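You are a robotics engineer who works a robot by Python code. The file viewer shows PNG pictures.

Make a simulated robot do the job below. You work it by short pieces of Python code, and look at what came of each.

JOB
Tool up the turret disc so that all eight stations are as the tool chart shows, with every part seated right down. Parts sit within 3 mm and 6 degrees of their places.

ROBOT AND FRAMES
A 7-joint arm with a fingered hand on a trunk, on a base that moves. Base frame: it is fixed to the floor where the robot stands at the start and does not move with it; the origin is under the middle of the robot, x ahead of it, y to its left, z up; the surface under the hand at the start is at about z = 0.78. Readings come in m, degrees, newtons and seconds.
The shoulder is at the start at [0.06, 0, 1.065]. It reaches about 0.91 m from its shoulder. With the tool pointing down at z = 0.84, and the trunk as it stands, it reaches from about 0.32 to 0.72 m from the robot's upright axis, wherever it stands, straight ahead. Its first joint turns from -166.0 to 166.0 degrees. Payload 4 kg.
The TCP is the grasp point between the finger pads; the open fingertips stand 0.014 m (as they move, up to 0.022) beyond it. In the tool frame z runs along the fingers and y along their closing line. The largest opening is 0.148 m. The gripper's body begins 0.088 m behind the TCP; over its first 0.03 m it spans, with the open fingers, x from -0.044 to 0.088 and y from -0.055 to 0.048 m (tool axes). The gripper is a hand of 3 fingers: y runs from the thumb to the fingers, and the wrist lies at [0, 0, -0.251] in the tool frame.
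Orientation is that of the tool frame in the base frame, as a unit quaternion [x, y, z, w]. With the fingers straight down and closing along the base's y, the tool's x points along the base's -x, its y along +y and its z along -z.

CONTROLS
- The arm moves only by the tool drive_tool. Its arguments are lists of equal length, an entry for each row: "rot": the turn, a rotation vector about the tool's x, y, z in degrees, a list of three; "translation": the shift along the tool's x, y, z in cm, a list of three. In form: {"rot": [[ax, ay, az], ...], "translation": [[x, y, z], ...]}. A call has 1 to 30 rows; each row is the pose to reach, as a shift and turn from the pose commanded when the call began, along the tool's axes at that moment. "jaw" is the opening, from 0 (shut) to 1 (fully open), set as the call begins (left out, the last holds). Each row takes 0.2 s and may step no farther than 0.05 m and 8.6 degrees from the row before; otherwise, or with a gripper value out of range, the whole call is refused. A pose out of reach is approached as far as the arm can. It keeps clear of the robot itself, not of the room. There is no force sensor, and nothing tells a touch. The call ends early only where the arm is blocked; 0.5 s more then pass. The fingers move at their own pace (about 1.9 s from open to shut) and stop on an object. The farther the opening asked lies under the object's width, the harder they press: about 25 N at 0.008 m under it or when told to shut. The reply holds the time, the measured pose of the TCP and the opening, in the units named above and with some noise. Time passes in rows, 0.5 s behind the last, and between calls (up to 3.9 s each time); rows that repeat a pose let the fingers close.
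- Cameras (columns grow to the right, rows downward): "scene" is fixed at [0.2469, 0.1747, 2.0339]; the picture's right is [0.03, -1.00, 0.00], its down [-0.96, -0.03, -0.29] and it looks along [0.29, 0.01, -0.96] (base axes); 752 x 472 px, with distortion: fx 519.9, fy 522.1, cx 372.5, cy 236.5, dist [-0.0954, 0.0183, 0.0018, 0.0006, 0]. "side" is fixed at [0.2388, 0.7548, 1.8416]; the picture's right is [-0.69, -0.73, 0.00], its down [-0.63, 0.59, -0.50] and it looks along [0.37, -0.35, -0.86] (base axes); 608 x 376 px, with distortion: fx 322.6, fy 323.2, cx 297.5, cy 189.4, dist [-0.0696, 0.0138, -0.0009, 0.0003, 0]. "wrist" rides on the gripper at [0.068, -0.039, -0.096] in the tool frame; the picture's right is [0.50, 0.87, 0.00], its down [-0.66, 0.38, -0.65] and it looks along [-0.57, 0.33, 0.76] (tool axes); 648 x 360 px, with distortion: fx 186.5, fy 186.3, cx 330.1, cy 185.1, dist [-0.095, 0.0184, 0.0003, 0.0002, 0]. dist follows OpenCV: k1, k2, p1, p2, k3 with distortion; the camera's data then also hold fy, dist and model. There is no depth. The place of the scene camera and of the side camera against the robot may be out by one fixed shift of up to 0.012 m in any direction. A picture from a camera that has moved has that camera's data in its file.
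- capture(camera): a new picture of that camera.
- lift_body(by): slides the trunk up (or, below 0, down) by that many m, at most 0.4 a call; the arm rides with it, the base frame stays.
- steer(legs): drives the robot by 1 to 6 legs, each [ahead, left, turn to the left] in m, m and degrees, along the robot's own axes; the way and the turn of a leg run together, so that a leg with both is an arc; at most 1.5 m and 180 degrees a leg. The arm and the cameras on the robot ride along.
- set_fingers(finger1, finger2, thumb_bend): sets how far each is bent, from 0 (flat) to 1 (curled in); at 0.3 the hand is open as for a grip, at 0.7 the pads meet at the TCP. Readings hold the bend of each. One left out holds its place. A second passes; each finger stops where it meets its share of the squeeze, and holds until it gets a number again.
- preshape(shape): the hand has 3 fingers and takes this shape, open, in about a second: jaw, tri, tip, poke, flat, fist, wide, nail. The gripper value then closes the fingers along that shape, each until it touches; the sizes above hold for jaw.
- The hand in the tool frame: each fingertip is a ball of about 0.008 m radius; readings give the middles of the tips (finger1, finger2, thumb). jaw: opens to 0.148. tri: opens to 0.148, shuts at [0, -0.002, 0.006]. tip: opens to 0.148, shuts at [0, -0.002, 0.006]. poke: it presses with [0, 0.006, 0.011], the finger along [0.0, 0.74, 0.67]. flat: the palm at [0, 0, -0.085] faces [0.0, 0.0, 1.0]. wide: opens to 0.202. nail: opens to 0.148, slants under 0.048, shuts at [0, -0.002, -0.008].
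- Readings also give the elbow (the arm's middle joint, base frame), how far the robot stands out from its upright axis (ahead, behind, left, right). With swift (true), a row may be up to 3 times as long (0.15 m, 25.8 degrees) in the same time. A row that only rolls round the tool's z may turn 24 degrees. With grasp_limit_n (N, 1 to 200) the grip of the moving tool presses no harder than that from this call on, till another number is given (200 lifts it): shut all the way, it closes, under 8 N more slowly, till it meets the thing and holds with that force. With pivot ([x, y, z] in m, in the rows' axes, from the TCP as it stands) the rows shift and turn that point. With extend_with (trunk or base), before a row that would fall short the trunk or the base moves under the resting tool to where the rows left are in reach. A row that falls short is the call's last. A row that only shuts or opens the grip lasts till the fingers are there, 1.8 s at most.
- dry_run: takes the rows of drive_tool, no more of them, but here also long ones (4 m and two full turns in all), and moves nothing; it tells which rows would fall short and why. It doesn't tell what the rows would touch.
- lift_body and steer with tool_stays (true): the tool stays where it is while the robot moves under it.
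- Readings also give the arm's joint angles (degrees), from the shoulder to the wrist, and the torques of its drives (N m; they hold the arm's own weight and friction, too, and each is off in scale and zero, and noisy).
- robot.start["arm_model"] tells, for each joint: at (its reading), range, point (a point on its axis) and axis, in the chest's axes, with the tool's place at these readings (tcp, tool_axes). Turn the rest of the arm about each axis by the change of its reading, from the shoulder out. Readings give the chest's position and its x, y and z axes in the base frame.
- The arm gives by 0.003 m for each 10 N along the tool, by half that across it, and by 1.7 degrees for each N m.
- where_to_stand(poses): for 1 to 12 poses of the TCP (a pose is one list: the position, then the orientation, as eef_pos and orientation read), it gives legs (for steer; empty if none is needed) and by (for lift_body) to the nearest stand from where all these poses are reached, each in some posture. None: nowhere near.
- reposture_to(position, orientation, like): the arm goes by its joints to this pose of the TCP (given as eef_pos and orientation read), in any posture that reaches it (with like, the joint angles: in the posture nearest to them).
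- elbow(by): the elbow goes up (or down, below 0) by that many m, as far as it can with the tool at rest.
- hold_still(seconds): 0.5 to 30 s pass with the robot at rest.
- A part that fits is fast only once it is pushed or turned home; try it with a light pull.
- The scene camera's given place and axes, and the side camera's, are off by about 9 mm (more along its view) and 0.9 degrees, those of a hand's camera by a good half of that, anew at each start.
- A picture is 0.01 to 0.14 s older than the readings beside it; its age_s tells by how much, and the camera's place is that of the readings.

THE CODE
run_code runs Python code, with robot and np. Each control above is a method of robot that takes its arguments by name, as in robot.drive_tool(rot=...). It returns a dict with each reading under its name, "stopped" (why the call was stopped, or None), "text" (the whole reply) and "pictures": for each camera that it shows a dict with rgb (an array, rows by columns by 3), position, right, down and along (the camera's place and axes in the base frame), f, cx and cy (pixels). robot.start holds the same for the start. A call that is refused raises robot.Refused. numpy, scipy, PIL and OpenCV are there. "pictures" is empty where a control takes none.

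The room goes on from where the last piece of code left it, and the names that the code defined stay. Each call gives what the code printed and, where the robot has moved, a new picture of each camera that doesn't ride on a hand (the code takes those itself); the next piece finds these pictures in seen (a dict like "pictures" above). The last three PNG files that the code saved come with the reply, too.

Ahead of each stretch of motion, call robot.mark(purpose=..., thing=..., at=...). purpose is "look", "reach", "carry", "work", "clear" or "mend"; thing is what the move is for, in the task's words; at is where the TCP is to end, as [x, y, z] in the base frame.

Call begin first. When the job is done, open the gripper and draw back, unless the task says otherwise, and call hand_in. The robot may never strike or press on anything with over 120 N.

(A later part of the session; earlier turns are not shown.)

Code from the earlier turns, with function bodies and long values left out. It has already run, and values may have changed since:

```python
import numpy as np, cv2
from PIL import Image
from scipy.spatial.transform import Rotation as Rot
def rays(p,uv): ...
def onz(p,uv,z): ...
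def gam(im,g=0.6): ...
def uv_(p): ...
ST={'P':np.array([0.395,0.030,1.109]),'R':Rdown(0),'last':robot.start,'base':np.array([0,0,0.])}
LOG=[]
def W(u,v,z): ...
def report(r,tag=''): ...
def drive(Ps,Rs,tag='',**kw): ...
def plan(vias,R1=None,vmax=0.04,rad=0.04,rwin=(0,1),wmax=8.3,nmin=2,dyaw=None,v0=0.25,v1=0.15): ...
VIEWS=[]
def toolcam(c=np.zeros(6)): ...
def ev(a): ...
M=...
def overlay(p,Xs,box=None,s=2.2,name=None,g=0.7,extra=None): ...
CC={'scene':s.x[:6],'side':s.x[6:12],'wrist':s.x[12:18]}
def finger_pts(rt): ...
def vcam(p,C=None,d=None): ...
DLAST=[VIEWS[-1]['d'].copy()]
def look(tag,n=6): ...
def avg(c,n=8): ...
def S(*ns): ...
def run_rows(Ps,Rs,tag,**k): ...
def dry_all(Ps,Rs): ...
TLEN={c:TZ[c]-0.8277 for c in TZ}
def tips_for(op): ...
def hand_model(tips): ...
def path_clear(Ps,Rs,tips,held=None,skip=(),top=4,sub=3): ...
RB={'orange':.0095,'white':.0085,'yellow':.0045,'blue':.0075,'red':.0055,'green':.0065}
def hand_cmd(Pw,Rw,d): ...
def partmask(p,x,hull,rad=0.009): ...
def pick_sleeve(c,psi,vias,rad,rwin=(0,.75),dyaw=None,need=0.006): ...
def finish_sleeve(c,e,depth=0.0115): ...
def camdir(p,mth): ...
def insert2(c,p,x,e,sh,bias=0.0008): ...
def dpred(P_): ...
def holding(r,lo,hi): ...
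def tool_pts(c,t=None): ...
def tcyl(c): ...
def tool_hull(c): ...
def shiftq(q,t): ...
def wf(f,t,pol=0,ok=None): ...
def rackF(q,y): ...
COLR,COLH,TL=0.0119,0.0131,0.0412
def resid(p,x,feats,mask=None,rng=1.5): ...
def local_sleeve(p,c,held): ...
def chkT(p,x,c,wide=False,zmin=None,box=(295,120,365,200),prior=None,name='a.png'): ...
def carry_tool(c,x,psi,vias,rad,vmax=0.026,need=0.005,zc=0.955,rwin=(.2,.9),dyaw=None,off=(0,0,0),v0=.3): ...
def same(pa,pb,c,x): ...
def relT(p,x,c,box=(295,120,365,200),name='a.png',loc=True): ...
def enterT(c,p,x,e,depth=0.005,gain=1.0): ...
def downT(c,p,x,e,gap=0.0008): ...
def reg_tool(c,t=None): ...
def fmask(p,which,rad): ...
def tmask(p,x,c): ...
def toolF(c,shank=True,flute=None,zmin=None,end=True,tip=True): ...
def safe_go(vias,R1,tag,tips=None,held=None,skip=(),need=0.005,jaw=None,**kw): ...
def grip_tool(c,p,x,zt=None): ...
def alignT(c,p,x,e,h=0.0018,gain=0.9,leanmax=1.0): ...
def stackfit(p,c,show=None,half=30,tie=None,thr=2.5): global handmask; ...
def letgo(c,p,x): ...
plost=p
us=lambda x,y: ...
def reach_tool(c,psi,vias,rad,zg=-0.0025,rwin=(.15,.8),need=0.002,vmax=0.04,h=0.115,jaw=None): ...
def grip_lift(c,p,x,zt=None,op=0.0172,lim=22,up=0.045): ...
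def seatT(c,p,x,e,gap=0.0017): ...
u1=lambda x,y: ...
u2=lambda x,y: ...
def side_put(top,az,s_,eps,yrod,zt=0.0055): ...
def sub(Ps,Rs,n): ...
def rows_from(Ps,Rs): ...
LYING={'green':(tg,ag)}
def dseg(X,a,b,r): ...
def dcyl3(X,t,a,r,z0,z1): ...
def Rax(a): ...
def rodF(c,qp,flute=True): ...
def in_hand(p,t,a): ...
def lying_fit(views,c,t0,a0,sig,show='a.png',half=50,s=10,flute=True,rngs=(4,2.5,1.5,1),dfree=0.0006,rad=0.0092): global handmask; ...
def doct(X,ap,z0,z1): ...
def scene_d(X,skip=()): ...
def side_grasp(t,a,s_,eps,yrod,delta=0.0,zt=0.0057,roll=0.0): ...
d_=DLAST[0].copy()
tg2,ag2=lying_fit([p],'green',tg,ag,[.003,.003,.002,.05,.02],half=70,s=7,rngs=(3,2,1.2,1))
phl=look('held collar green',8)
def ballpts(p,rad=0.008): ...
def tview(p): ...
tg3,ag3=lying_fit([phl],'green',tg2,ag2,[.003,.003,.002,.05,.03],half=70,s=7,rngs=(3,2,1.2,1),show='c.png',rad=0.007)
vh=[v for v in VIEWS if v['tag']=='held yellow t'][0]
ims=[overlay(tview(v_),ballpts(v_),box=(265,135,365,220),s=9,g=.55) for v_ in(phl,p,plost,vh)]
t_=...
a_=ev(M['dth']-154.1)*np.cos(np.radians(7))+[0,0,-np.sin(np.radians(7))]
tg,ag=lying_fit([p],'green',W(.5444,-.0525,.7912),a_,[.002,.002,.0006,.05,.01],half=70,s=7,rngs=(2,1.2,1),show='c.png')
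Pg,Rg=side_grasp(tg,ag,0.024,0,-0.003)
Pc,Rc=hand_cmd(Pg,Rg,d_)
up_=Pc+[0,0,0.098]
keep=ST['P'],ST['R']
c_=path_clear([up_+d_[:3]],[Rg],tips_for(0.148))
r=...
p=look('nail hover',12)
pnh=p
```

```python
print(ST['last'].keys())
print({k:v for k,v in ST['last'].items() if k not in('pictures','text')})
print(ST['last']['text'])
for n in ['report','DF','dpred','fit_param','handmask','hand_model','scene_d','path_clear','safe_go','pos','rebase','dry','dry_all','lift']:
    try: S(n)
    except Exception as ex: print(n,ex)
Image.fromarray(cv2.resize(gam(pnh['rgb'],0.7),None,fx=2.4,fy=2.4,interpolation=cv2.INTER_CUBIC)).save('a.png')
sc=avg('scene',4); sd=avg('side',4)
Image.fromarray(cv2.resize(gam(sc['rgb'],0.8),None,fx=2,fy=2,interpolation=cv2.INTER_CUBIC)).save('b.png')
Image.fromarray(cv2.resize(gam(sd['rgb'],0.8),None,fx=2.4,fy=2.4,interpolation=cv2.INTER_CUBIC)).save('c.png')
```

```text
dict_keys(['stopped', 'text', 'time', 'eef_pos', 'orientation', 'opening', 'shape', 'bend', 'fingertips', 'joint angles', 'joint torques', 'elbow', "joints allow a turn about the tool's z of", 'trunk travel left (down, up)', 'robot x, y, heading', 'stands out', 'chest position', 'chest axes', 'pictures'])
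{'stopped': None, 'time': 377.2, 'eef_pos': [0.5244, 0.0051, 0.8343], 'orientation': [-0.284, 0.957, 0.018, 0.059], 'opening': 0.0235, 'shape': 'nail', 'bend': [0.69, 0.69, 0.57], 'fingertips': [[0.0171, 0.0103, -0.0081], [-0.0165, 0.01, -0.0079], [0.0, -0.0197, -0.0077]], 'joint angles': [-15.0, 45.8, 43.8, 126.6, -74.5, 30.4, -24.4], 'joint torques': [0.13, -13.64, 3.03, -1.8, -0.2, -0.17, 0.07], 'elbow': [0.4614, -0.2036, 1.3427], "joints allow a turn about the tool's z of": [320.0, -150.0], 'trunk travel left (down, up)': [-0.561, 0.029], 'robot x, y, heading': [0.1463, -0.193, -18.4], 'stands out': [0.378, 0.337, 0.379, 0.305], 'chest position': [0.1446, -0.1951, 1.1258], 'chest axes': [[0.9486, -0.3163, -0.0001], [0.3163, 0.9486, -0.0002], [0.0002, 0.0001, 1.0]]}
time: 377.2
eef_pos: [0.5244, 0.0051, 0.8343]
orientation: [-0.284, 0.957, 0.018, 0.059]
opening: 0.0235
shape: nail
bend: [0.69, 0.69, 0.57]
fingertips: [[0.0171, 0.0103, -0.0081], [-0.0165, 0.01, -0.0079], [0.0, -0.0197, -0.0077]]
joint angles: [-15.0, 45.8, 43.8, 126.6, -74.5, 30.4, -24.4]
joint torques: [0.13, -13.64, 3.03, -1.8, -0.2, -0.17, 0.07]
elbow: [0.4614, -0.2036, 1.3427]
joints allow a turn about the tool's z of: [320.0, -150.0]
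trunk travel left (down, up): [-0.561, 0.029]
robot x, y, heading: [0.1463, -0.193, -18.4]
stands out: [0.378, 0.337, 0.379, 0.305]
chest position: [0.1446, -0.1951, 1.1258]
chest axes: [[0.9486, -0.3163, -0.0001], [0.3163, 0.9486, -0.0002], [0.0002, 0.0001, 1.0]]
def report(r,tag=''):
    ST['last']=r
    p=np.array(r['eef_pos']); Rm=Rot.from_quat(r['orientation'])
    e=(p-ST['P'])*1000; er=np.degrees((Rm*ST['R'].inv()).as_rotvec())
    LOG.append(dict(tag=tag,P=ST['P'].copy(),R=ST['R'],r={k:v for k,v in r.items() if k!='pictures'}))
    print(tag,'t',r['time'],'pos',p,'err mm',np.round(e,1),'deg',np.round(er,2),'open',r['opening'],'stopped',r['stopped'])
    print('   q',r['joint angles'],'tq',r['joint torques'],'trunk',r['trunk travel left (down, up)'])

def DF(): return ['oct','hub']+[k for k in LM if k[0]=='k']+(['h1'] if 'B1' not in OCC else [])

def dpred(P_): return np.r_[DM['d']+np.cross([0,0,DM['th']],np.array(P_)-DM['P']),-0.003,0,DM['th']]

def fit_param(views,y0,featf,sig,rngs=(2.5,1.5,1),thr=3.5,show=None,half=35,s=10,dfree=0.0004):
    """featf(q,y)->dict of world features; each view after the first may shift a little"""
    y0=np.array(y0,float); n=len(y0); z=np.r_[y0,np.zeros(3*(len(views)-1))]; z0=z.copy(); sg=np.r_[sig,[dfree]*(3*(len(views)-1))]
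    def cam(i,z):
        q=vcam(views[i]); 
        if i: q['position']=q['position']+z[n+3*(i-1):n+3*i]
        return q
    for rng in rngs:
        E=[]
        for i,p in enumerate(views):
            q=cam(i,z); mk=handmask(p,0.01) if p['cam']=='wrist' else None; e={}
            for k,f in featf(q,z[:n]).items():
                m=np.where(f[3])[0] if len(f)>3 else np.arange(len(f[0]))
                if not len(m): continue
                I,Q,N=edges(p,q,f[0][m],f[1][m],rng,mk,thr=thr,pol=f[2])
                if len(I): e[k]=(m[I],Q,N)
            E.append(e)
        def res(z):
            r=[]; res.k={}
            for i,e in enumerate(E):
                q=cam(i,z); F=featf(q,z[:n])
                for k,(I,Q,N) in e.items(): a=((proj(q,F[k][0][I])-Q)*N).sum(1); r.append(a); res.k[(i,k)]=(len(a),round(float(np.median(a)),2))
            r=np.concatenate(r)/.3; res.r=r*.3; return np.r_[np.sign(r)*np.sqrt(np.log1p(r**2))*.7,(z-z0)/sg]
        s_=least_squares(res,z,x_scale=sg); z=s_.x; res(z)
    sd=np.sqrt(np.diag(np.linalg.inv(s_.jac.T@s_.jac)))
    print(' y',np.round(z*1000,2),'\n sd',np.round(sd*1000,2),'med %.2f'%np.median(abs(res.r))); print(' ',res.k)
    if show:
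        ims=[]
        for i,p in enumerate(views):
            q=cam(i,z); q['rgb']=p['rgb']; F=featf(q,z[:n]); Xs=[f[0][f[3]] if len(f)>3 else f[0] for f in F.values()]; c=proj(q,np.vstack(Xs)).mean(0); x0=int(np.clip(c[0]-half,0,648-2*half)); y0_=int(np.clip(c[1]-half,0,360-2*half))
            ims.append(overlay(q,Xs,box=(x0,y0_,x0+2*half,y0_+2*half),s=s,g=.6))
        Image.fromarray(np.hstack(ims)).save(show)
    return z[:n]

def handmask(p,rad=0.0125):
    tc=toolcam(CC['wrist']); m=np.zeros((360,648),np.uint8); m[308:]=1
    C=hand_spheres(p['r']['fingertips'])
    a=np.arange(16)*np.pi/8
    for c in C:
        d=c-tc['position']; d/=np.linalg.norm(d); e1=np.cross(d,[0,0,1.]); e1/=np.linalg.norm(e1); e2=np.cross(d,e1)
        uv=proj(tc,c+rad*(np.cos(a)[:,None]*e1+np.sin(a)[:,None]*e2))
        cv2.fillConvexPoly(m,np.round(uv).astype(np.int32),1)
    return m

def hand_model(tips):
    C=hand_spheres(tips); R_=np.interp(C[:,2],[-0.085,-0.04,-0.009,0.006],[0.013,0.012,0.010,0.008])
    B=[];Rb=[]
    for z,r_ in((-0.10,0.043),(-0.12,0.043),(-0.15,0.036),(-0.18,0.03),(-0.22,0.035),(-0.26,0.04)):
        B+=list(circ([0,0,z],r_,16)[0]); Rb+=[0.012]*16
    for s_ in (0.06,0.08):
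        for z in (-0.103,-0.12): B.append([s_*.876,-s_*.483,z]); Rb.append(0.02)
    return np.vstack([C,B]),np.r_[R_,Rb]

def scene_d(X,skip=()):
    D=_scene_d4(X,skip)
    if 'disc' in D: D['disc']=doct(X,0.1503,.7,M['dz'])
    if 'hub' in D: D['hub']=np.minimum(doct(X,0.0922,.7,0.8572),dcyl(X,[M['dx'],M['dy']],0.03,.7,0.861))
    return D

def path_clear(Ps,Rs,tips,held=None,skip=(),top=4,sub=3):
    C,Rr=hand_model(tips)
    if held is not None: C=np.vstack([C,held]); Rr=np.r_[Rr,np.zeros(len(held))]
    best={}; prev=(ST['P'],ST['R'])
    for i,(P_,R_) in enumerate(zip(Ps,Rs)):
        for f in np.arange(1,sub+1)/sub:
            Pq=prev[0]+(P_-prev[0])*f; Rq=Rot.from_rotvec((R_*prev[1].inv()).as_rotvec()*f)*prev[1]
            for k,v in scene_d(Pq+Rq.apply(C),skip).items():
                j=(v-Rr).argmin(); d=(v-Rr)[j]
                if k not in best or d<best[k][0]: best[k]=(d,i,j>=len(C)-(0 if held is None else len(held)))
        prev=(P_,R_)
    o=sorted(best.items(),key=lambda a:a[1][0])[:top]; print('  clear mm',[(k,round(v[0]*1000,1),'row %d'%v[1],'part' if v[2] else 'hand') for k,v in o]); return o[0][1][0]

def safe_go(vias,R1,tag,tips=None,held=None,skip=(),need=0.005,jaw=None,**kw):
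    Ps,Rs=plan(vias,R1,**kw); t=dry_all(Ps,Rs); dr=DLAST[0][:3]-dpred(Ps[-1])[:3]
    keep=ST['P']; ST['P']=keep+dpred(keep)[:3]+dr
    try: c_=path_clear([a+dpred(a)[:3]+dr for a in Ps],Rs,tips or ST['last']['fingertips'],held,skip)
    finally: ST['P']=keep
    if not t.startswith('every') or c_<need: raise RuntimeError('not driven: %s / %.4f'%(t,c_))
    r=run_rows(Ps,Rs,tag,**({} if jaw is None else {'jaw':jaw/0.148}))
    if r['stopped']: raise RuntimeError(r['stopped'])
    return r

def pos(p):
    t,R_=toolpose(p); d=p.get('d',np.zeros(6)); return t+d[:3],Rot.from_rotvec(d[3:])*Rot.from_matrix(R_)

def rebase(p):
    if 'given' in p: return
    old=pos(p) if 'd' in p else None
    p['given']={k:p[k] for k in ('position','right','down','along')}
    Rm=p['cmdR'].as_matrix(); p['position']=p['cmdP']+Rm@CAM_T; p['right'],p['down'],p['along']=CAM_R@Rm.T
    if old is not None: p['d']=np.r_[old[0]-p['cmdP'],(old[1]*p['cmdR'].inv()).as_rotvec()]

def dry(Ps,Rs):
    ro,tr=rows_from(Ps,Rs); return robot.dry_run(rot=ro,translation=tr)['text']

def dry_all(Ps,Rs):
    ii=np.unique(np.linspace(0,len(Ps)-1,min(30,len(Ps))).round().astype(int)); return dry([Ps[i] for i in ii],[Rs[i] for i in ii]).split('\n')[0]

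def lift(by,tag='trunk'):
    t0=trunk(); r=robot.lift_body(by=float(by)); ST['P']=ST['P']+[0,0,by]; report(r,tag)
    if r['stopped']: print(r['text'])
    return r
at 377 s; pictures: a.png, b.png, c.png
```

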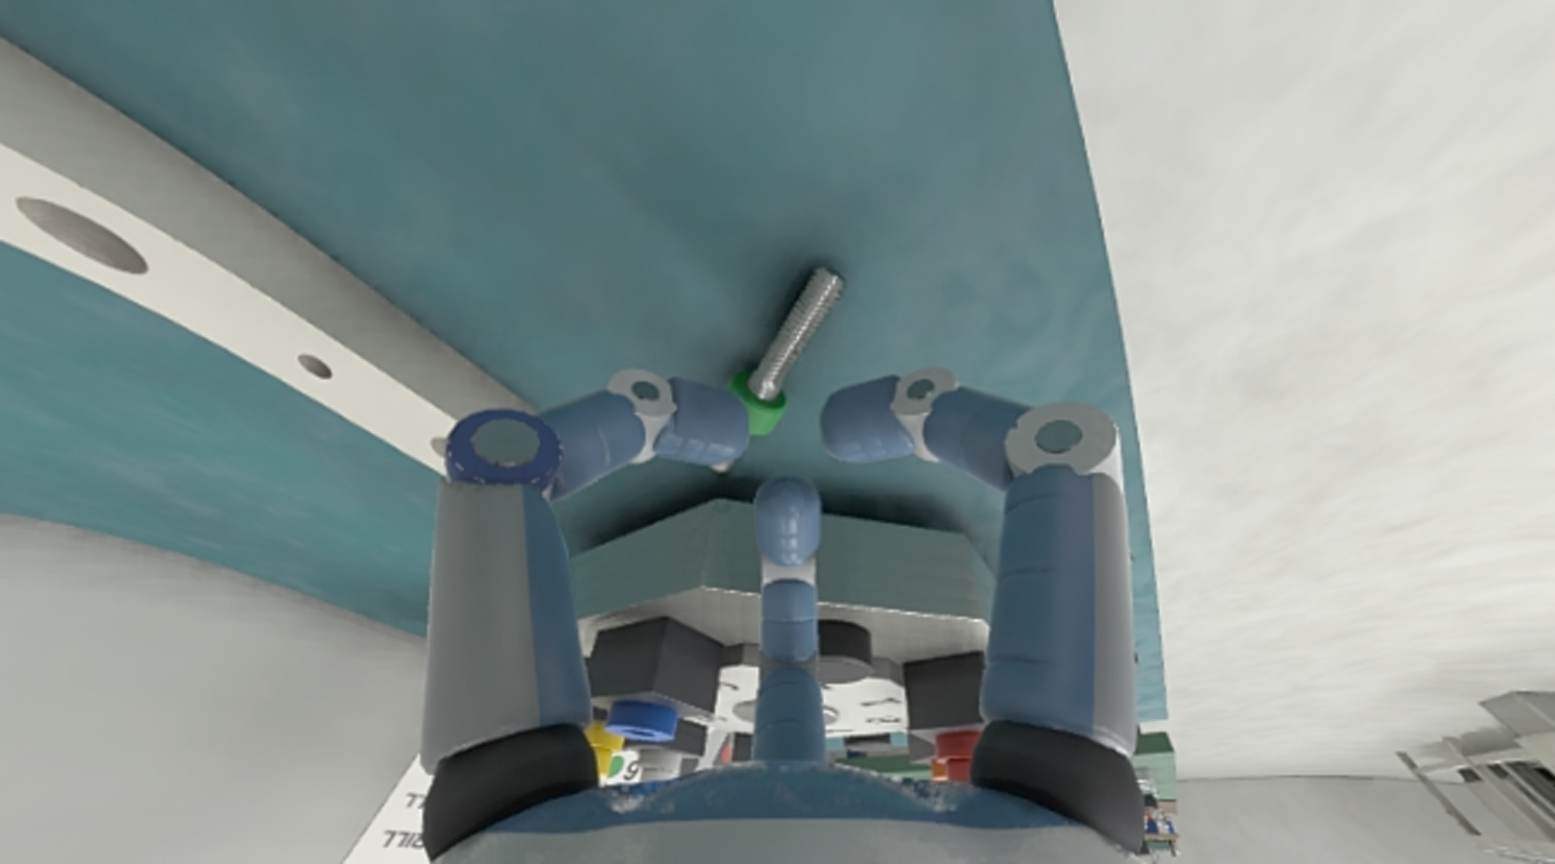

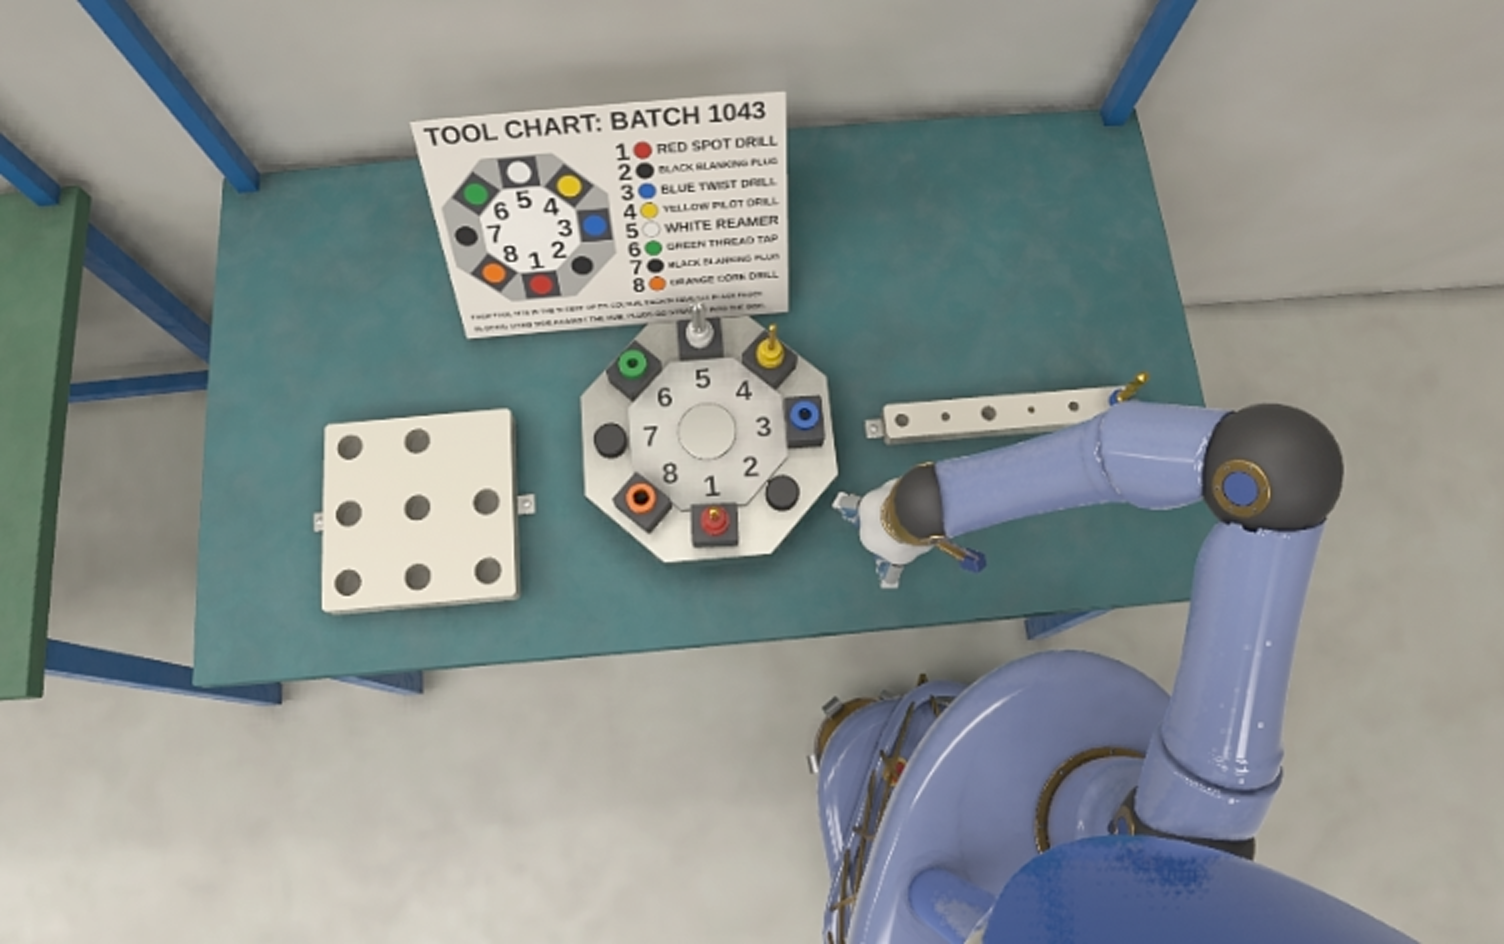

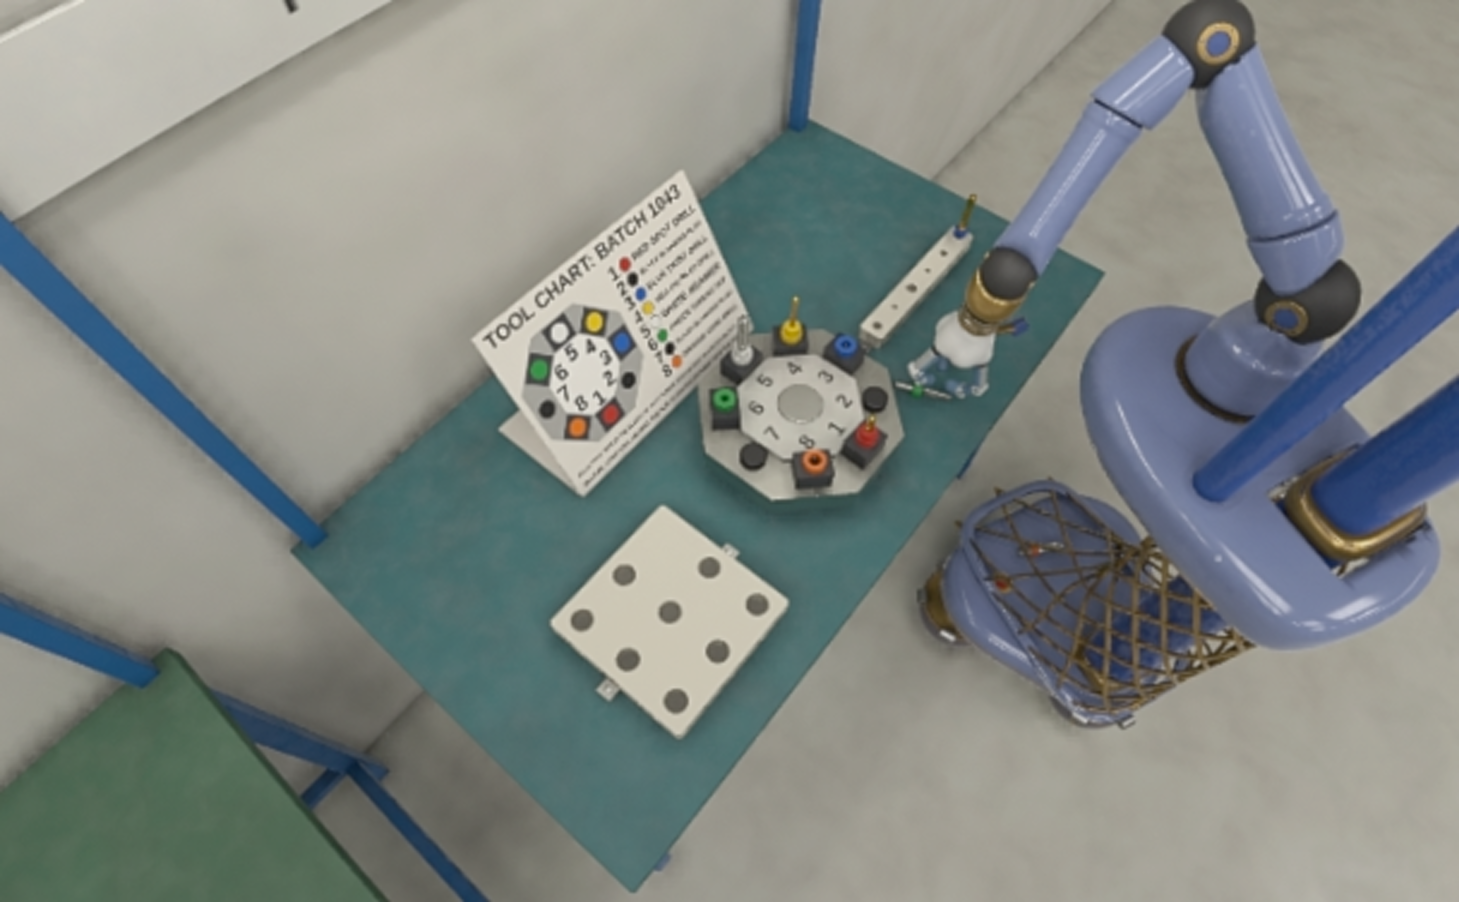

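```python
import time
for l in LOG[-24:]:
    r=l['r']; print('%-28s'%l['tag'],r['time'],np.round(l['P'],4),r['eef_pos'],'op',r['opening'],r.get('bend'),np.round(np.array(r['fingertips'])*1000,1).tolist(),r['joint torques'])
print([ (i,v['tag']) for i,v in enumerate(VIEWS)][-16:])
print(RB if 'RB' in globals() else None, TLEN, globals().get('TIPR'))
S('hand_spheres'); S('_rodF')
```

```text
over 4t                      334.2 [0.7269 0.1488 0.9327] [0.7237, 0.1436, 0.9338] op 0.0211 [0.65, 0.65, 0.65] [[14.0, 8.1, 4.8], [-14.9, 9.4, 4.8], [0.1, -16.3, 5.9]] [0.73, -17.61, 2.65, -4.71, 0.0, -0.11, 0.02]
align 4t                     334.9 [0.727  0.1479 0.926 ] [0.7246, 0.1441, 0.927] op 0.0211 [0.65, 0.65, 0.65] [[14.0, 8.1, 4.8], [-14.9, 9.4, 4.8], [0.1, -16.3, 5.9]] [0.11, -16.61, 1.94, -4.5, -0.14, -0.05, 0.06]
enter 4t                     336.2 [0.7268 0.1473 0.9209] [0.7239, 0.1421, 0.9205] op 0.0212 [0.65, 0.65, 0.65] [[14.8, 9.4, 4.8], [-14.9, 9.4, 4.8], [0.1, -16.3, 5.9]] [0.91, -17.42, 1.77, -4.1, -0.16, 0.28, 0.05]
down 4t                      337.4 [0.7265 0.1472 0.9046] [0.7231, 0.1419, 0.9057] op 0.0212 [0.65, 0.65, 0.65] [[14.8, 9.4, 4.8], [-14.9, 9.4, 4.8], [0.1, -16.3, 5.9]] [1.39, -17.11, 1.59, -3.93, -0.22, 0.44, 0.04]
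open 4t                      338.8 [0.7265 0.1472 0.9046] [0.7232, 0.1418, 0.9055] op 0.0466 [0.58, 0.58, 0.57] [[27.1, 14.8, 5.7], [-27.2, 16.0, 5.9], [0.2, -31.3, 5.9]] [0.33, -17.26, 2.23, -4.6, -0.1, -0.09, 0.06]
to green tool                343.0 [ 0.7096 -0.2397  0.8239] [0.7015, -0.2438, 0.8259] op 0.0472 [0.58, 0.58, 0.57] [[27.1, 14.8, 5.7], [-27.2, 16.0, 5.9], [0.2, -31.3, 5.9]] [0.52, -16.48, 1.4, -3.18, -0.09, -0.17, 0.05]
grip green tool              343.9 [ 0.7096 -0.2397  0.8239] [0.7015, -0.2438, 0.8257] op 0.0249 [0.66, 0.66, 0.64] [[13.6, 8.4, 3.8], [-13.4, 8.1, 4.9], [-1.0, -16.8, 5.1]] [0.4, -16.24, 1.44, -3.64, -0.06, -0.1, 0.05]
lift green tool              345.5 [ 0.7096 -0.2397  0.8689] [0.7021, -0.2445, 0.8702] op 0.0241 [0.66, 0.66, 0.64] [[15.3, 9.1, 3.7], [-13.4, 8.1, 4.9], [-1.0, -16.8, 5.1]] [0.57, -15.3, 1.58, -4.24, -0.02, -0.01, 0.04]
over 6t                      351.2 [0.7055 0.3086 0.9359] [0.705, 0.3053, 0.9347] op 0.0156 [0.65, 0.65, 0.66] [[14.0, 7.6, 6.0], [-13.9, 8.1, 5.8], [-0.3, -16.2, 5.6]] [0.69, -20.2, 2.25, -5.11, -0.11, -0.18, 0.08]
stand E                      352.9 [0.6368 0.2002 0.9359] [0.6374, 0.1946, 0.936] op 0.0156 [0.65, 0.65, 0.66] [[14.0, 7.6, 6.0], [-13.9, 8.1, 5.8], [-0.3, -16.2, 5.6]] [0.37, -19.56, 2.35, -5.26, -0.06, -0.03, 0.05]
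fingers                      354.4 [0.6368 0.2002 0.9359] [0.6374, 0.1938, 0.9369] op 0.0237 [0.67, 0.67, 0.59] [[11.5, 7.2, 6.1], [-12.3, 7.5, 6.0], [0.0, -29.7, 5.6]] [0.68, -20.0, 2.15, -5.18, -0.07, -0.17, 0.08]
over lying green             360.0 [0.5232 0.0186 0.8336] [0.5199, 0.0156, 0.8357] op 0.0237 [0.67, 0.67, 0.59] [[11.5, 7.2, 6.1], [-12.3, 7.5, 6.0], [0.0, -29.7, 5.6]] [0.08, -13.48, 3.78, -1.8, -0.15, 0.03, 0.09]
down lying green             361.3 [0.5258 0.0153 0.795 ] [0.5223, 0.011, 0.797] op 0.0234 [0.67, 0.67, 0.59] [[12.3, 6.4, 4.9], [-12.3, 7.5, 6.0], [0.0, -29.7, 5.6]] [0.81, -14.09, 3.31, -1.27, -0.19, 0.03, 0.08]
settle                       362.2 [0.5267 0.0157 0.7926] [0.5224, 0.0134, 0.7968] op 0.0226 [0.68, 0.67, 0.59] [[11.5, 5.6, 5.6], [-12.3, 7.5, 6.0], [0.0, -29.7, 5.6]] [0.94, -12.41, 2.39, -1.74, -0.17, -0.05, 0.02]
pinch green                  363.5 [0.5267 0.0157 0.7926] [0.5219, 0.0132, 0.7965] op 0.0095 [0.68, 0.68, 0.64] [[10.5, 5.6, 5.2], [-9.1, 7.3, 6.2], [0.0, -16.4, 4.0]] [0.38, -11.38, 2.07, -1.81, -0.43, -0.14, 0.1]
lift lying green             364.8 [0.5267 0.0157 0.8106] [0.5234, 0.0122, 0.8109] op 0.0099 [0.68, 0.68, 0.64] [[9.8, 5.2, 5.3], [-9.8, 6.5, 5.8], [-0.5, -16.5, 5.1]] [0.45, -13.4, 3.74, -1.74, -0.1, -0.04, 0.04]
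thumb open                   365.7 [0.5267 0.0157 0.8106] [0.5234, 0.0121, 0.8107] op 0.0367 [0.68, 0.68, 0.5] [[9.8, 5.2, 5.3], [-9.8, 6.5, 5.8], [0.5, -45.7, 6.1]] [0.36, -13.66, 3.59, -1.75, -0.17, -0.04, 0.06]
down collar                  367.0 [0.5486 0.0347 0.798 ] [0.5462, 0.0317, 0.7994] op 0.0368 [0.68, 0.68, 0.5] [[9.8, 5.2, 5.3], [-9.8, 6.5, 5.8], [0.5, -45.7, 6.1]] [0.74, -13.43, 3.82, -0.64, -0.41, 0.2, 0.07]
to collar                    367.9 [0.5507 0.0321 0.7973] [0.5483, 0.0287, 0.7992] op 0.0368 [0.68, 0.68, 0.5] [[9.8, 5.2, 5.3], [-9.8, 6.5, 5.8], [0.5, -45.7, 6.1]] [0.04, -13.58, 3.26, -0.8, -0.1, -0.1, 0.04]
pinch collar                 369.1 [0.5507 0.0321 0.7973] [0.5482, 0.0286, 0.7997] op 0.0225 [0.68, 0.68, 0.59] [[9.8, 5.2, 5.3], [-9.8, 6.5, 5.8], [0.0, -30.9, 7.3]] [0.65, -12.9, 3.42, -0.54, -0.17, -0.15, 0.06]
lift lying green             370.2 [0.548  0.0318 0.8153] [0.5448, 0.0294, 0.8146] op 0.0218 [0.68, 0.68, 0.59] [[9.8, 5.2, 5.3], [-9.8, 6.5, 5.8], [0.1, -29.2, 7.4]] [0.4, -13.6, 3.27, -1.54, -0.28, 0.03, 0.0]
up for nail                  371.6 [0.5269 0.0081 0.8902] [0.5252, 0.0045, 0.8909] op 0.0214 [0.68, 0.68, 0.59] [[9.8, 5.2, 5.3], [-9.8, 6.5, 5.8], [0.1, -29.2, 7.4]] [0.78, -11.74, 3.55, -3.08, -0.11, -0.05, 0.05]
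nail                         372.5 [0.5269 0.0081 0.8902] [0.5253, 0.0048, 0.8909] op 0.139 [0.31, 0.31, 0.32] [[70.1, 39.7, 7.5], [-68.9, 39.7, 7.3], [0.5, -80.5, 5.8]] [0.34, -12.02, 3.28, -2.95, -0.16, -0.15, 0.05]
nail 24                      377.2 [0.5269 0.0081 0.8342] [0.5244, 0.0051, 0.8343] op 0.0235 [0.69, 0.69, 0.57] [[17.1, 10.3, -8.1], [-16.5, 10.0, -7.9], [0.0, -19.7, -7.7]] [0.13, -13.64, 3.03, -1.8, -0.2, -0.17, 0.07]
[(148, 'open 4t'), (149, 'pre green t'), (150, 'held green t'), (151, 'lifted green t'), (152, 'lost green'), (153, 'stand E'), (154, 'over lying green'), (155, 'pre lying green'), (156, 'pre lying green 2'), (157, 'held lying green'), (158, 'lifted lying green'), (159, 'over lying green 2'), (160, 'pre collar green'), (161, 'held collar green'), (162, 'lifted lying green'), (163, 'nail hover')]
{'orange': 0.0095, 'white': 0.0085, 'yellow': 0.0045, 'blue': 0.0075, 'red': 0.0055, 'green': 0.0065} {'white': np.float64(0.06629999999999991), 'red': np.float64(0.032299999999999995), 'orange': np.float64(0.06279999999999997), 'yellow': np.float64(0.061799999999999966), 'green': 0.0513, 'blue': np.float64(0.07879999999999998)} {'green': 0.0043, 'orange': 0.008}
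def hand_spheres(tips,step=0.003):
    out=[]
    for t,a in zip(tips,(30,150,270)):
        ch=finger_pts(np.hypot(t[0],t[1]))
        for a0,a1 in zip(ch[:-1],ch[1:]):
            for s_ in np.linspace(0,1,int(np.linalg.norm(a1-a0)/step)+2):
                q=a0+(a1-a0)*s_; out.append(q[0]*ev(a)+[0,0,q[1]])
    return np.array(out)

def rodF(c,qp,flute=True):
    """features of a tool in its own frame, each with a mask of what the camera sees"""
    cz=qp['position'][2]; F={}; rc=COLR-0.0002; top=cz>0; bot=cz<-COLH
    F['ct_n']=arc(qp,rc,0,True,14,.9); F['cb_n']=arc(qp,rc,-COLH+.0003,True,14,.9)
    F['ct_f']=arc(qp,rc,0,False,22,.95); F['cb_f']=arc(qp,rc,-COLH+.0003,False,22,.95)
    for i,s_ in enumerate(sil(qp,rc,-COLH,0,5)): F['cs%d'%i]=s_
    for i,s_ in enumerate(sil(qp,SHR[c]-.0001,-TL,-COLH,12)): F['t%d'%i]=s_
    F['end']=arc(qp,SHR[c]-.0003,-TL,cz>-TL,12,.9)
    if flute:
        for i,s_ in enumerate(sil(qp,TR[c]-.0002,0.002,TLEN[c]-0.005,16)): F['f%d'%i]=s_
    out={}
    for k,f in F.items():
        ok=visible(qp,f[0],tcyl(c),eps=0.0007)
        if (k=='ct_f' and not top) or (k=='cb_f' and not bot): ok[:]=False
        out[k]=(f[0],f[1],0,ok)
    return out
at 377 s; pictures: none, as the robot has not moved
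```

```python
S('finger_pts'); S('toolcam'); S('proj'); 
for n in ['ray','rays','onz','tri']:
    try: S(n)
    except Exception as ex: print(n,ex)
pn2=avg('wrist',16); pn2['r']=pnh['r']
q=tview(pn2)
overlay(q,ballpts(pnh,0.0075),box=(170,130,480,260),s=5,name='a.png',g=.55)
Image.fromarray(cv2.resize(gam(pn2['rgb'],0.5)[140:250,240:420],None,fx=9,fy=9,interpolation=cv2.INTER_CUBIC)).save('b.png')
print(finger_pts(0.02),finger_pts(0.012),finger_pts(0.03))
```

```text
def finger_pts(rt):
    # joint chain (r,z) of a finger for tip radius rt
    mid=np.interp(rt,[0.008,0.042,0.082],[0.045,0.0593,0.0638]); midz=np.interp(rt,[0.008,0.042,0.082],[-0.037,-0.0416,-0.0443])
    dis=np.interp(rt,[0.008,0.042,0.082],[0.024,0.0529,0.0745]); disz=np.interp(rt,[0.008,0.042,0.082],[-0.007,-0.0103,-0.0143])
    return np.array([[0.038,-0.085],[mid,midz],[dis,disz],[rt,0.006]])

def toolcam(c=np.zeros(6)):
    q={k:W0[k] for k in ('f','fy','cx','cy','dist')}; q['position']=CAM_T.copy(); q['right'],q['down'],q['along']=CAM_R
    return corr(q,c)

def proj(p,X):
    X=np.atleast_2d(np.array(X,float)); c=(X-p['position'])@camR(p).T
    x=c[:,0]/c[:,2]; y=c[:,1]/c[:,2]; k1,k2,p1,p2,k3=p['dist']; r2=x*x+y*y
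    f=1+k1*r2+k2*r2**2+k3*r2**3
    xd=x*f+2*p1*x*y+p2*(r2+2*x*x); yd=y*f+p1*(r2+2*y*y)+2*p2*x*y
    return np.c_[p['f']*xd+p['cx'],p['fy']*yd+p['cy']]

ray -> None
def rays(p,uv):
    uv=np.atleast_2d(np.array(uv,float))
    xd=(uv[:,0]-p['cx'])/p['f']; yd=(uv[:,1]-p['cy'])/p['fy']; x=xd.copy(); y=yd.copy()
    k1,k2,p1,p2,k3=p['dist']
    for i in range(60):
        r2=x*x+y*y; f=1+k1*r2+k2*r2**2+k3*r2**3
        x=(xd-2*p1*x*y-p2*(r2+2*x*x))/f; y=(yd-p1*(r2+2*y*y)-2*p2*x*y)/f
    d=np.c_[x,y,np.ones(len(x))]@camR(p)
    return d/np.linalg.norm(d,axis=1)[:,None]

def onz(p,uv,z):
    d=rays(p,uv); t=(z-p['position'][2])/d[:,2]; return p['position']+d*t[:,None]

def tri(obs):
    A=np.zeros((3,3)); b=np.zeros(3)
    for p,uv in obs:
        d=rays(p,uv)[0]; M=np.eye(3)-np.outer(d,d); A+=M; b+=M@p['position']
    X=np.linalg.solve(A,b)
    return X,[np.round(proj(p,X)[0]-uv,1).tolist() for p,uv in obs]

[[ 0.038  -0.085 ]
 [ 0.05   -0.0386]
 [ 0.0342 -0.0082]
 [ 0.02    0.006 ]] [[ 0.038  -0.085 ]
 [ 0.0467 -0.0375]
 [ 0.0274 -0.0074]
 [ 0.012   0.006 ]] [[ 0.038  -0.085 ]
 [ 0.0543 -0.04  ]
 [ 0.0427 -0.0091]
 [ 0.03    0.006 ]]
at 377 s; pictures: a.png, b.png
```

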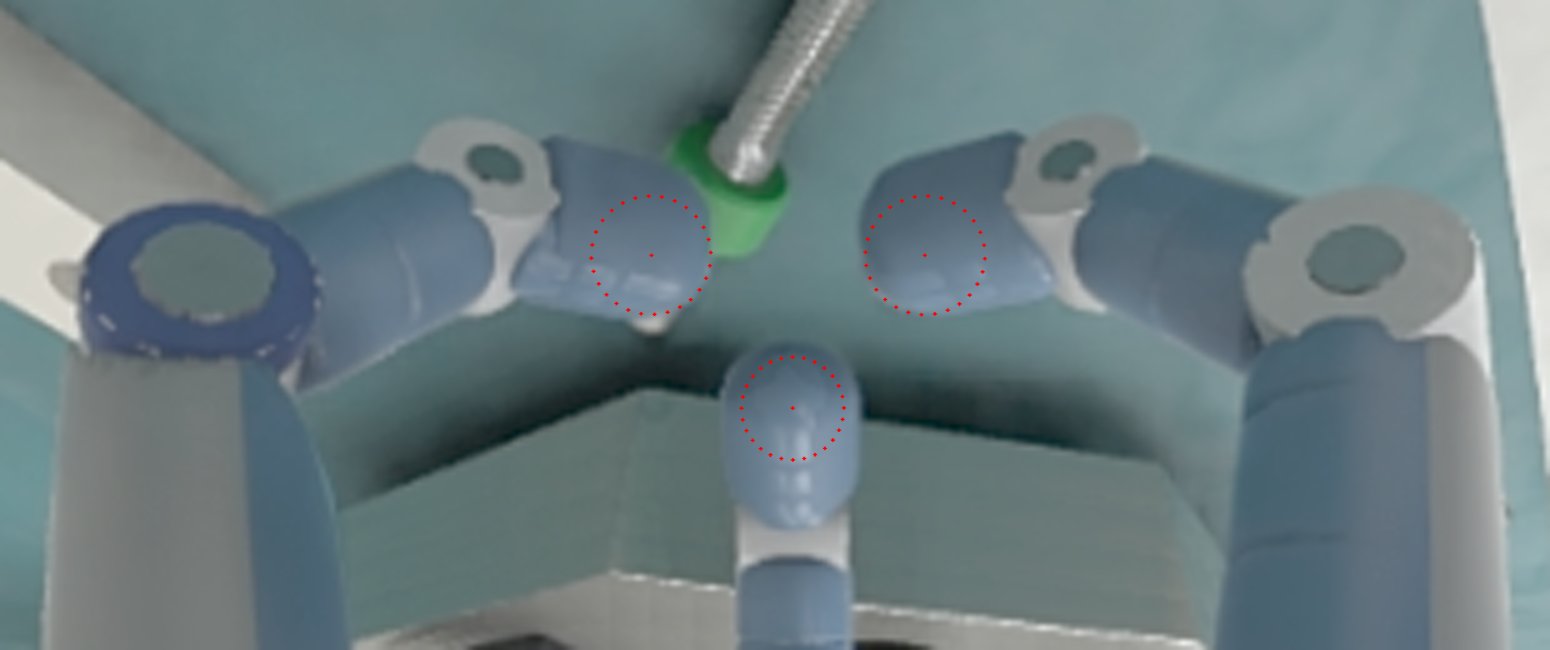

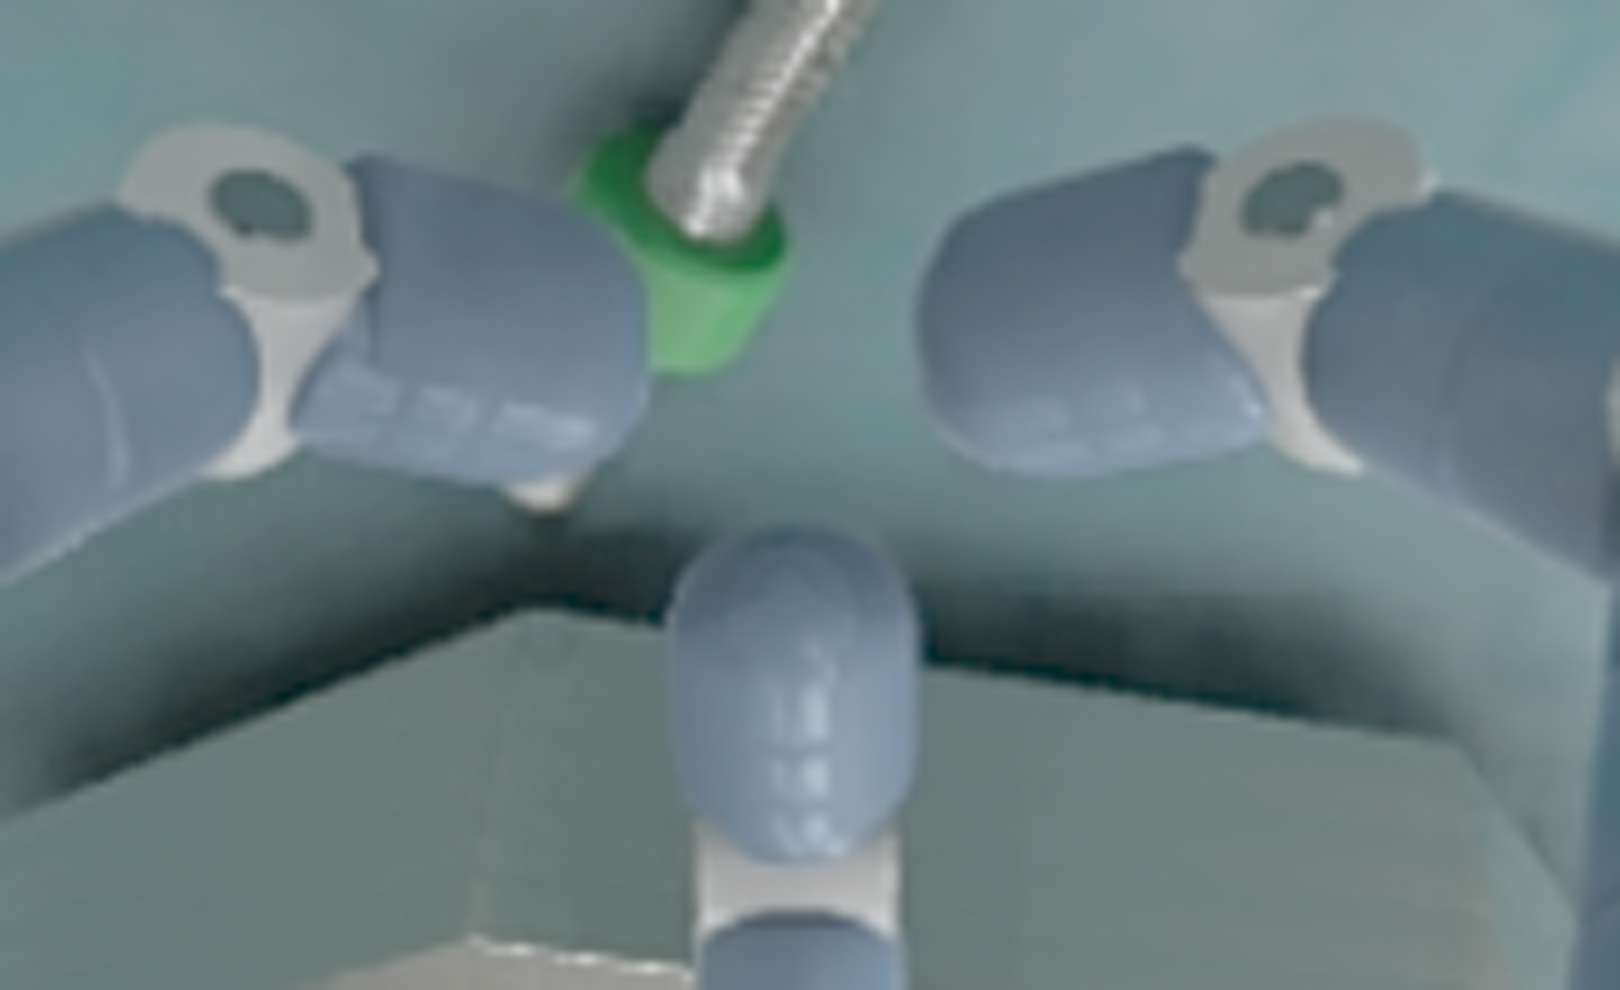

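```python
tc=toolcam(CC['wrist'])
def onplane(uv,az,off):
    e=ev(az); n=np.cross([0,0,1.],e); 
    if n@tc['position']<0: n=-n
    d=rays(tc,np.array(uv)-0.5+0.0)[0]; t=(off-tc['position']@n)/(d@n); X=tc['position']+t*d; return np.round(np.array([X@e,X[2]])*1000,1)
for off in (0.008,0.0095,0.011):
    print(off,'thumb distal',onplane((269.1,163.0),270,off),'f1 distal',onplane((383.6,162.2),30,off),'thumb mid',onplane((210.6,184.4),270,off),'f1 mid',onplane((441,181.8),30,off))
pnh['rgb']=pn2['rgb']
tg2,ag2=lying_fit([pnh],'green',tg,ag,[.003,.003,.0005,.05,.004],show='a.png',half=50,s=10)
print(np.round(uv_(tg),4))
print(in_hand(pnh,tg2,ag2))
```

```text
0.008 thumb distal [ 41.4 -13.3] f1 distal [ 40.9 -13.4] thumb mid [ 59.7 -41.9] f1 mid [ 59.4 -41.8]
0.0095 thumb distal [ 41.3 -15.2] f1 distal [ 40.9 -15.4] thumb mid [ 59.2 -43.2] f1 mid [ 59.1 -43.1]
0.011 thumb distal [ 41.3 -17.1] f1 distal [ 41.  -17.4] thumb mid [ 58.8 -44.5] f1 mid [ 58.7 -44.4]
 y [-2.63 -0.37  0.05  0.93 -0.73] 
 sd [0.15 0.23 0.38 3.9  3.88] med 0.21
  {(0, 'cb_n'): (5, 0.07), (0, 'ct_f'): (9, -0.02), (0, 'cs0'): (4, -0.17), (0, 't0'): (5, -0.32), (0, 't1'): (3, 0.64), (0, 'end'): (5, -0.52), (0, 'f0'): (1, 0.38), (0, 'f1'): (16, -0.01), (0, 'tip'): (10, 0.01)}
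 collar top [ 0.5417 -0.0525  0.791 ] az -154.1 slope -6.9
[ 0.5444 -0.0525  0.7909]
(array([-0.0166, -0.0019,  0.0471]), array([ 1.    , -0.0009,  0.0007]))
at 377 s; pictures: a.png
```

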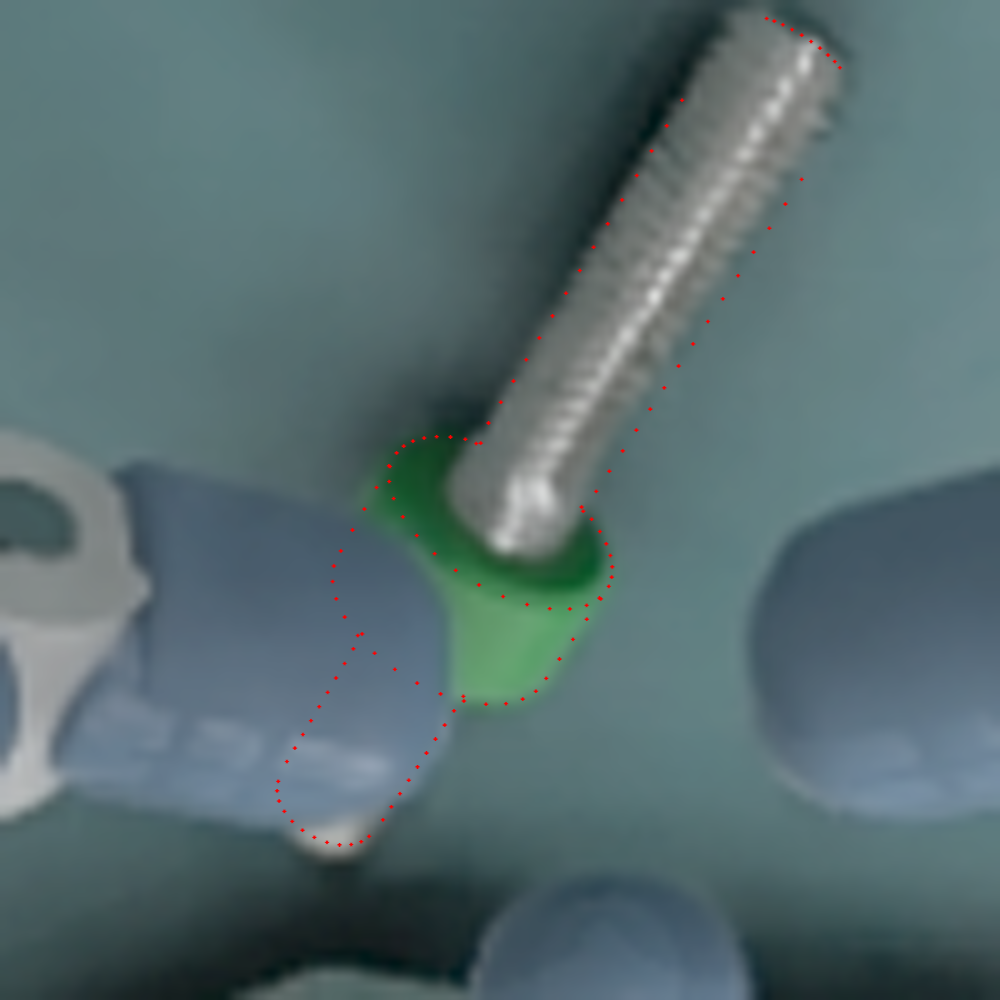

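```python
_finger_pts=globals().get('_finger_pts',finger_pts)
NAIL=[True]
def finger_pts(rt):
    if not NAIL[0] or rt>0.034: return _finger_pts(rt)
    d=rt-0.0198
    return np.array([[0.038,-0.085],[0.0592+.5*d,-0.0432-.27*d],[0.0412+.95*d,-0.0153-.15*d],[rt,-0.008]])
def ntips(r_): return [list(r_*ev(a)+[0,0,-0.008]) for a in (30,150,270)]
def nail_pose(t,a,s_,tilt,h,yrod,zs):
    """hand over a lying rod: rod point s_ at x=0,y=yrod; TCP h over the surface zs"""
    ah=a*[1,1,0]; ah/=np.linalg.norm(ah); e_=np.radians(tilt)
    xh=np.cos(e_)*ah+np.sin(e_)*np.array([0,0,-1.]); zh=np.cos(e_)*np.array([0,0,-1.])-np.sin(e_)*ah; yh=np.cross(zh,xh)
    P_=t+s_*a-yrod*yh; P_=P_+zh*((zs+h-P_[2])/zh[2]); return P_,Rot.from_matrix(np.c_[xh,yh,zh])
LYING['green']=(tg2,ag2) if isinstance(LYING['green'],tuple) else LYING['green']; print(LYING)
for s_ in (0.027,0.029,0.031):
  for r_ in (0.0245,0.0255):
    Pn,Rn=nail_pose(tg2,ag2,s_,3.0,0.003,-0.0055,0.7797)
    C_,R__=hand_model(ntips(r_)); X=Pn+Rn.apply(C_); D=scene_d(X)
    o=sorted([(round((v-R__).min()*1000,1),k) for k,v in D.items()])[:4]
    # collar
    w=X-tg2; sa=w@ag2; rr=np.linalg.norm(w-sa[:,None]*ag2,axis=1); dc=np.hypot(np.maximum(rr-COLR,0),np.maximum(np.maximum(sa,-COLH-sa),0))-0.0095
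    print(s_,r_,o,'collar',round(dc.min()*1000,1))
```

```text
{'green': (array([0.5441, 0.0148, 0.791 ]), array([-0.8325, -0.5407, -0.1203]))}
0.027 0.0245 [(np.float64(-2.2), 'tgreen'), (np.float64(-0.3), 'table'), (np.float64(14.0), 'disc'), (np.float64(34.1), 'P2')] collar -1.5
0.027 0.0255 [(np.float64(-2.1), 'tgreen'), (np.float64(-0.3), 'table'), (np.float64(13.5), 'disc'), (np.float64(33.6), 'P2')] collar -1.5
0.029 0.0245 [(np.float64(-1.2), 'tgreen'), (np.float64(-0.3), 'table'), (np.float64(15.9), 'disc'), (np.float64(35.6), 'P2')] collar -0.5
0.029 0.0255 [(np.float64(-1.2), 'tgreen'), (np.float64(-0.3), 'table'), (np.float64(15.4), 'disc'), (np.float64(35.1), 'P2')] collar -0.5
0.031 0.0245 [(np.float64(-0.3), 'table'), (np.float64(-0.2), 'tgreen'), (np.float64(17.8), 'disc'), (np.float64(37.2), 'P2')] collar 0.6
0.031 0.0255 [(np.float64(-0.3), 'table'), (np.float64(-0.1), 'tgreen'), (np.float64(17.3), 'disc'), (np.float64(36.7), 'P2')] collar 0.6
at 377 s; pictures: none, as the robot has not moved
```

```python
Pn,Rn=nail_pose(tg2,ag2,0.030,3.0,0.013,-0.007,0.7797)
d_=pnh['d'].copy(); print(np.round(d_*1000,1))
Pc,Rc=hand_cmd(Pn,Rn,d_)
robot.mark(purpose='mend',thing='green thread tap',at=list(map(float,Pn-[0,0,0.010])))
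Ps,Rs=plan([ST['P']*[0,0,1]+Pc*[1,1,0]-[0,0,0.018],Pc],Rc,vmax=0.010,rad=0.012,rwin=(0,.7))
print(len(Ps),dry_all(Ps,Rs))
r=run_rows(Ps,Rs,'nail low',jaw=0.035/0.148)
print(r['fingertips'],r['bend'])
pnl=look('nail low',12)
tg3,ag3=lying_fit([pnl],'green',tg2,ag2,[.003,.003,.0007,.05,.004],show='a.png',half=60,s=9)
print(in_hand(pnl,tg3,ag3))
Image.fromarray(cv2.resize(gam(pnl['rgb'],0.6)[60:300,170:490],None,fx=5,fy=5,interpolation=cv2.INTER_CUBIC)).save('b.png')
```

```text
[ -2.4  -3.7   1.5  -0.9   5.5 -15.2]
6 every row is in reach
nail low t 378.6 pos [0.5149 0.0046 0.7911] err mm [-2.5 -3.4 -0.1] deg [-0.26  0.02 -0.86] open 0.0336 stopped None
   q [-19.2, 52.5, 39.5, 123.4, -76.9, 31.0, -22.7] tq [0.12, -14.71, 3.2, -1.53, -0.15, -0.14, 0.09] trunk [-0.561, 0.029]
[[0.0222, 0.0129, -0.0084], [-0.0226, 0.0129, -0.0084], [-0.0003, -0.0246, -0.0084]] [0.65, 0.65, 0.54]
 y [ 1.39  0.73  0.13 -4.87 -3.54] 
 sd [0.19 0.23 0.26 2.41 3.62] med 0.26
  {(0, 'ct_n'): (10, 0.3), (0, 'cb_n'): (13, 0.08), (0, 'ct_f'): (13, 0.05), (0, 'cs0'): (4, -0.48), (0, 'cs1'): (5, -0.3), (0, 't0'): (8, 0.01), (0, 't1'): (8, 0.2), (0, 'end'): (12, -0.34), (0, 'f0'): (13, 0.2), (0, 'f1'): (11, -0.01), (0, 'tip'): (10, 0.2)}
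 collar top [ 0.5432 -0.052   0.7911] az -154.4 slope -7.1
(array([-0.0315, -0.0071,  0.0032]), array([0.9974, 0.0049, 0.0717]))
at 379 s; pictures: scene, side, a.png, b.png
```

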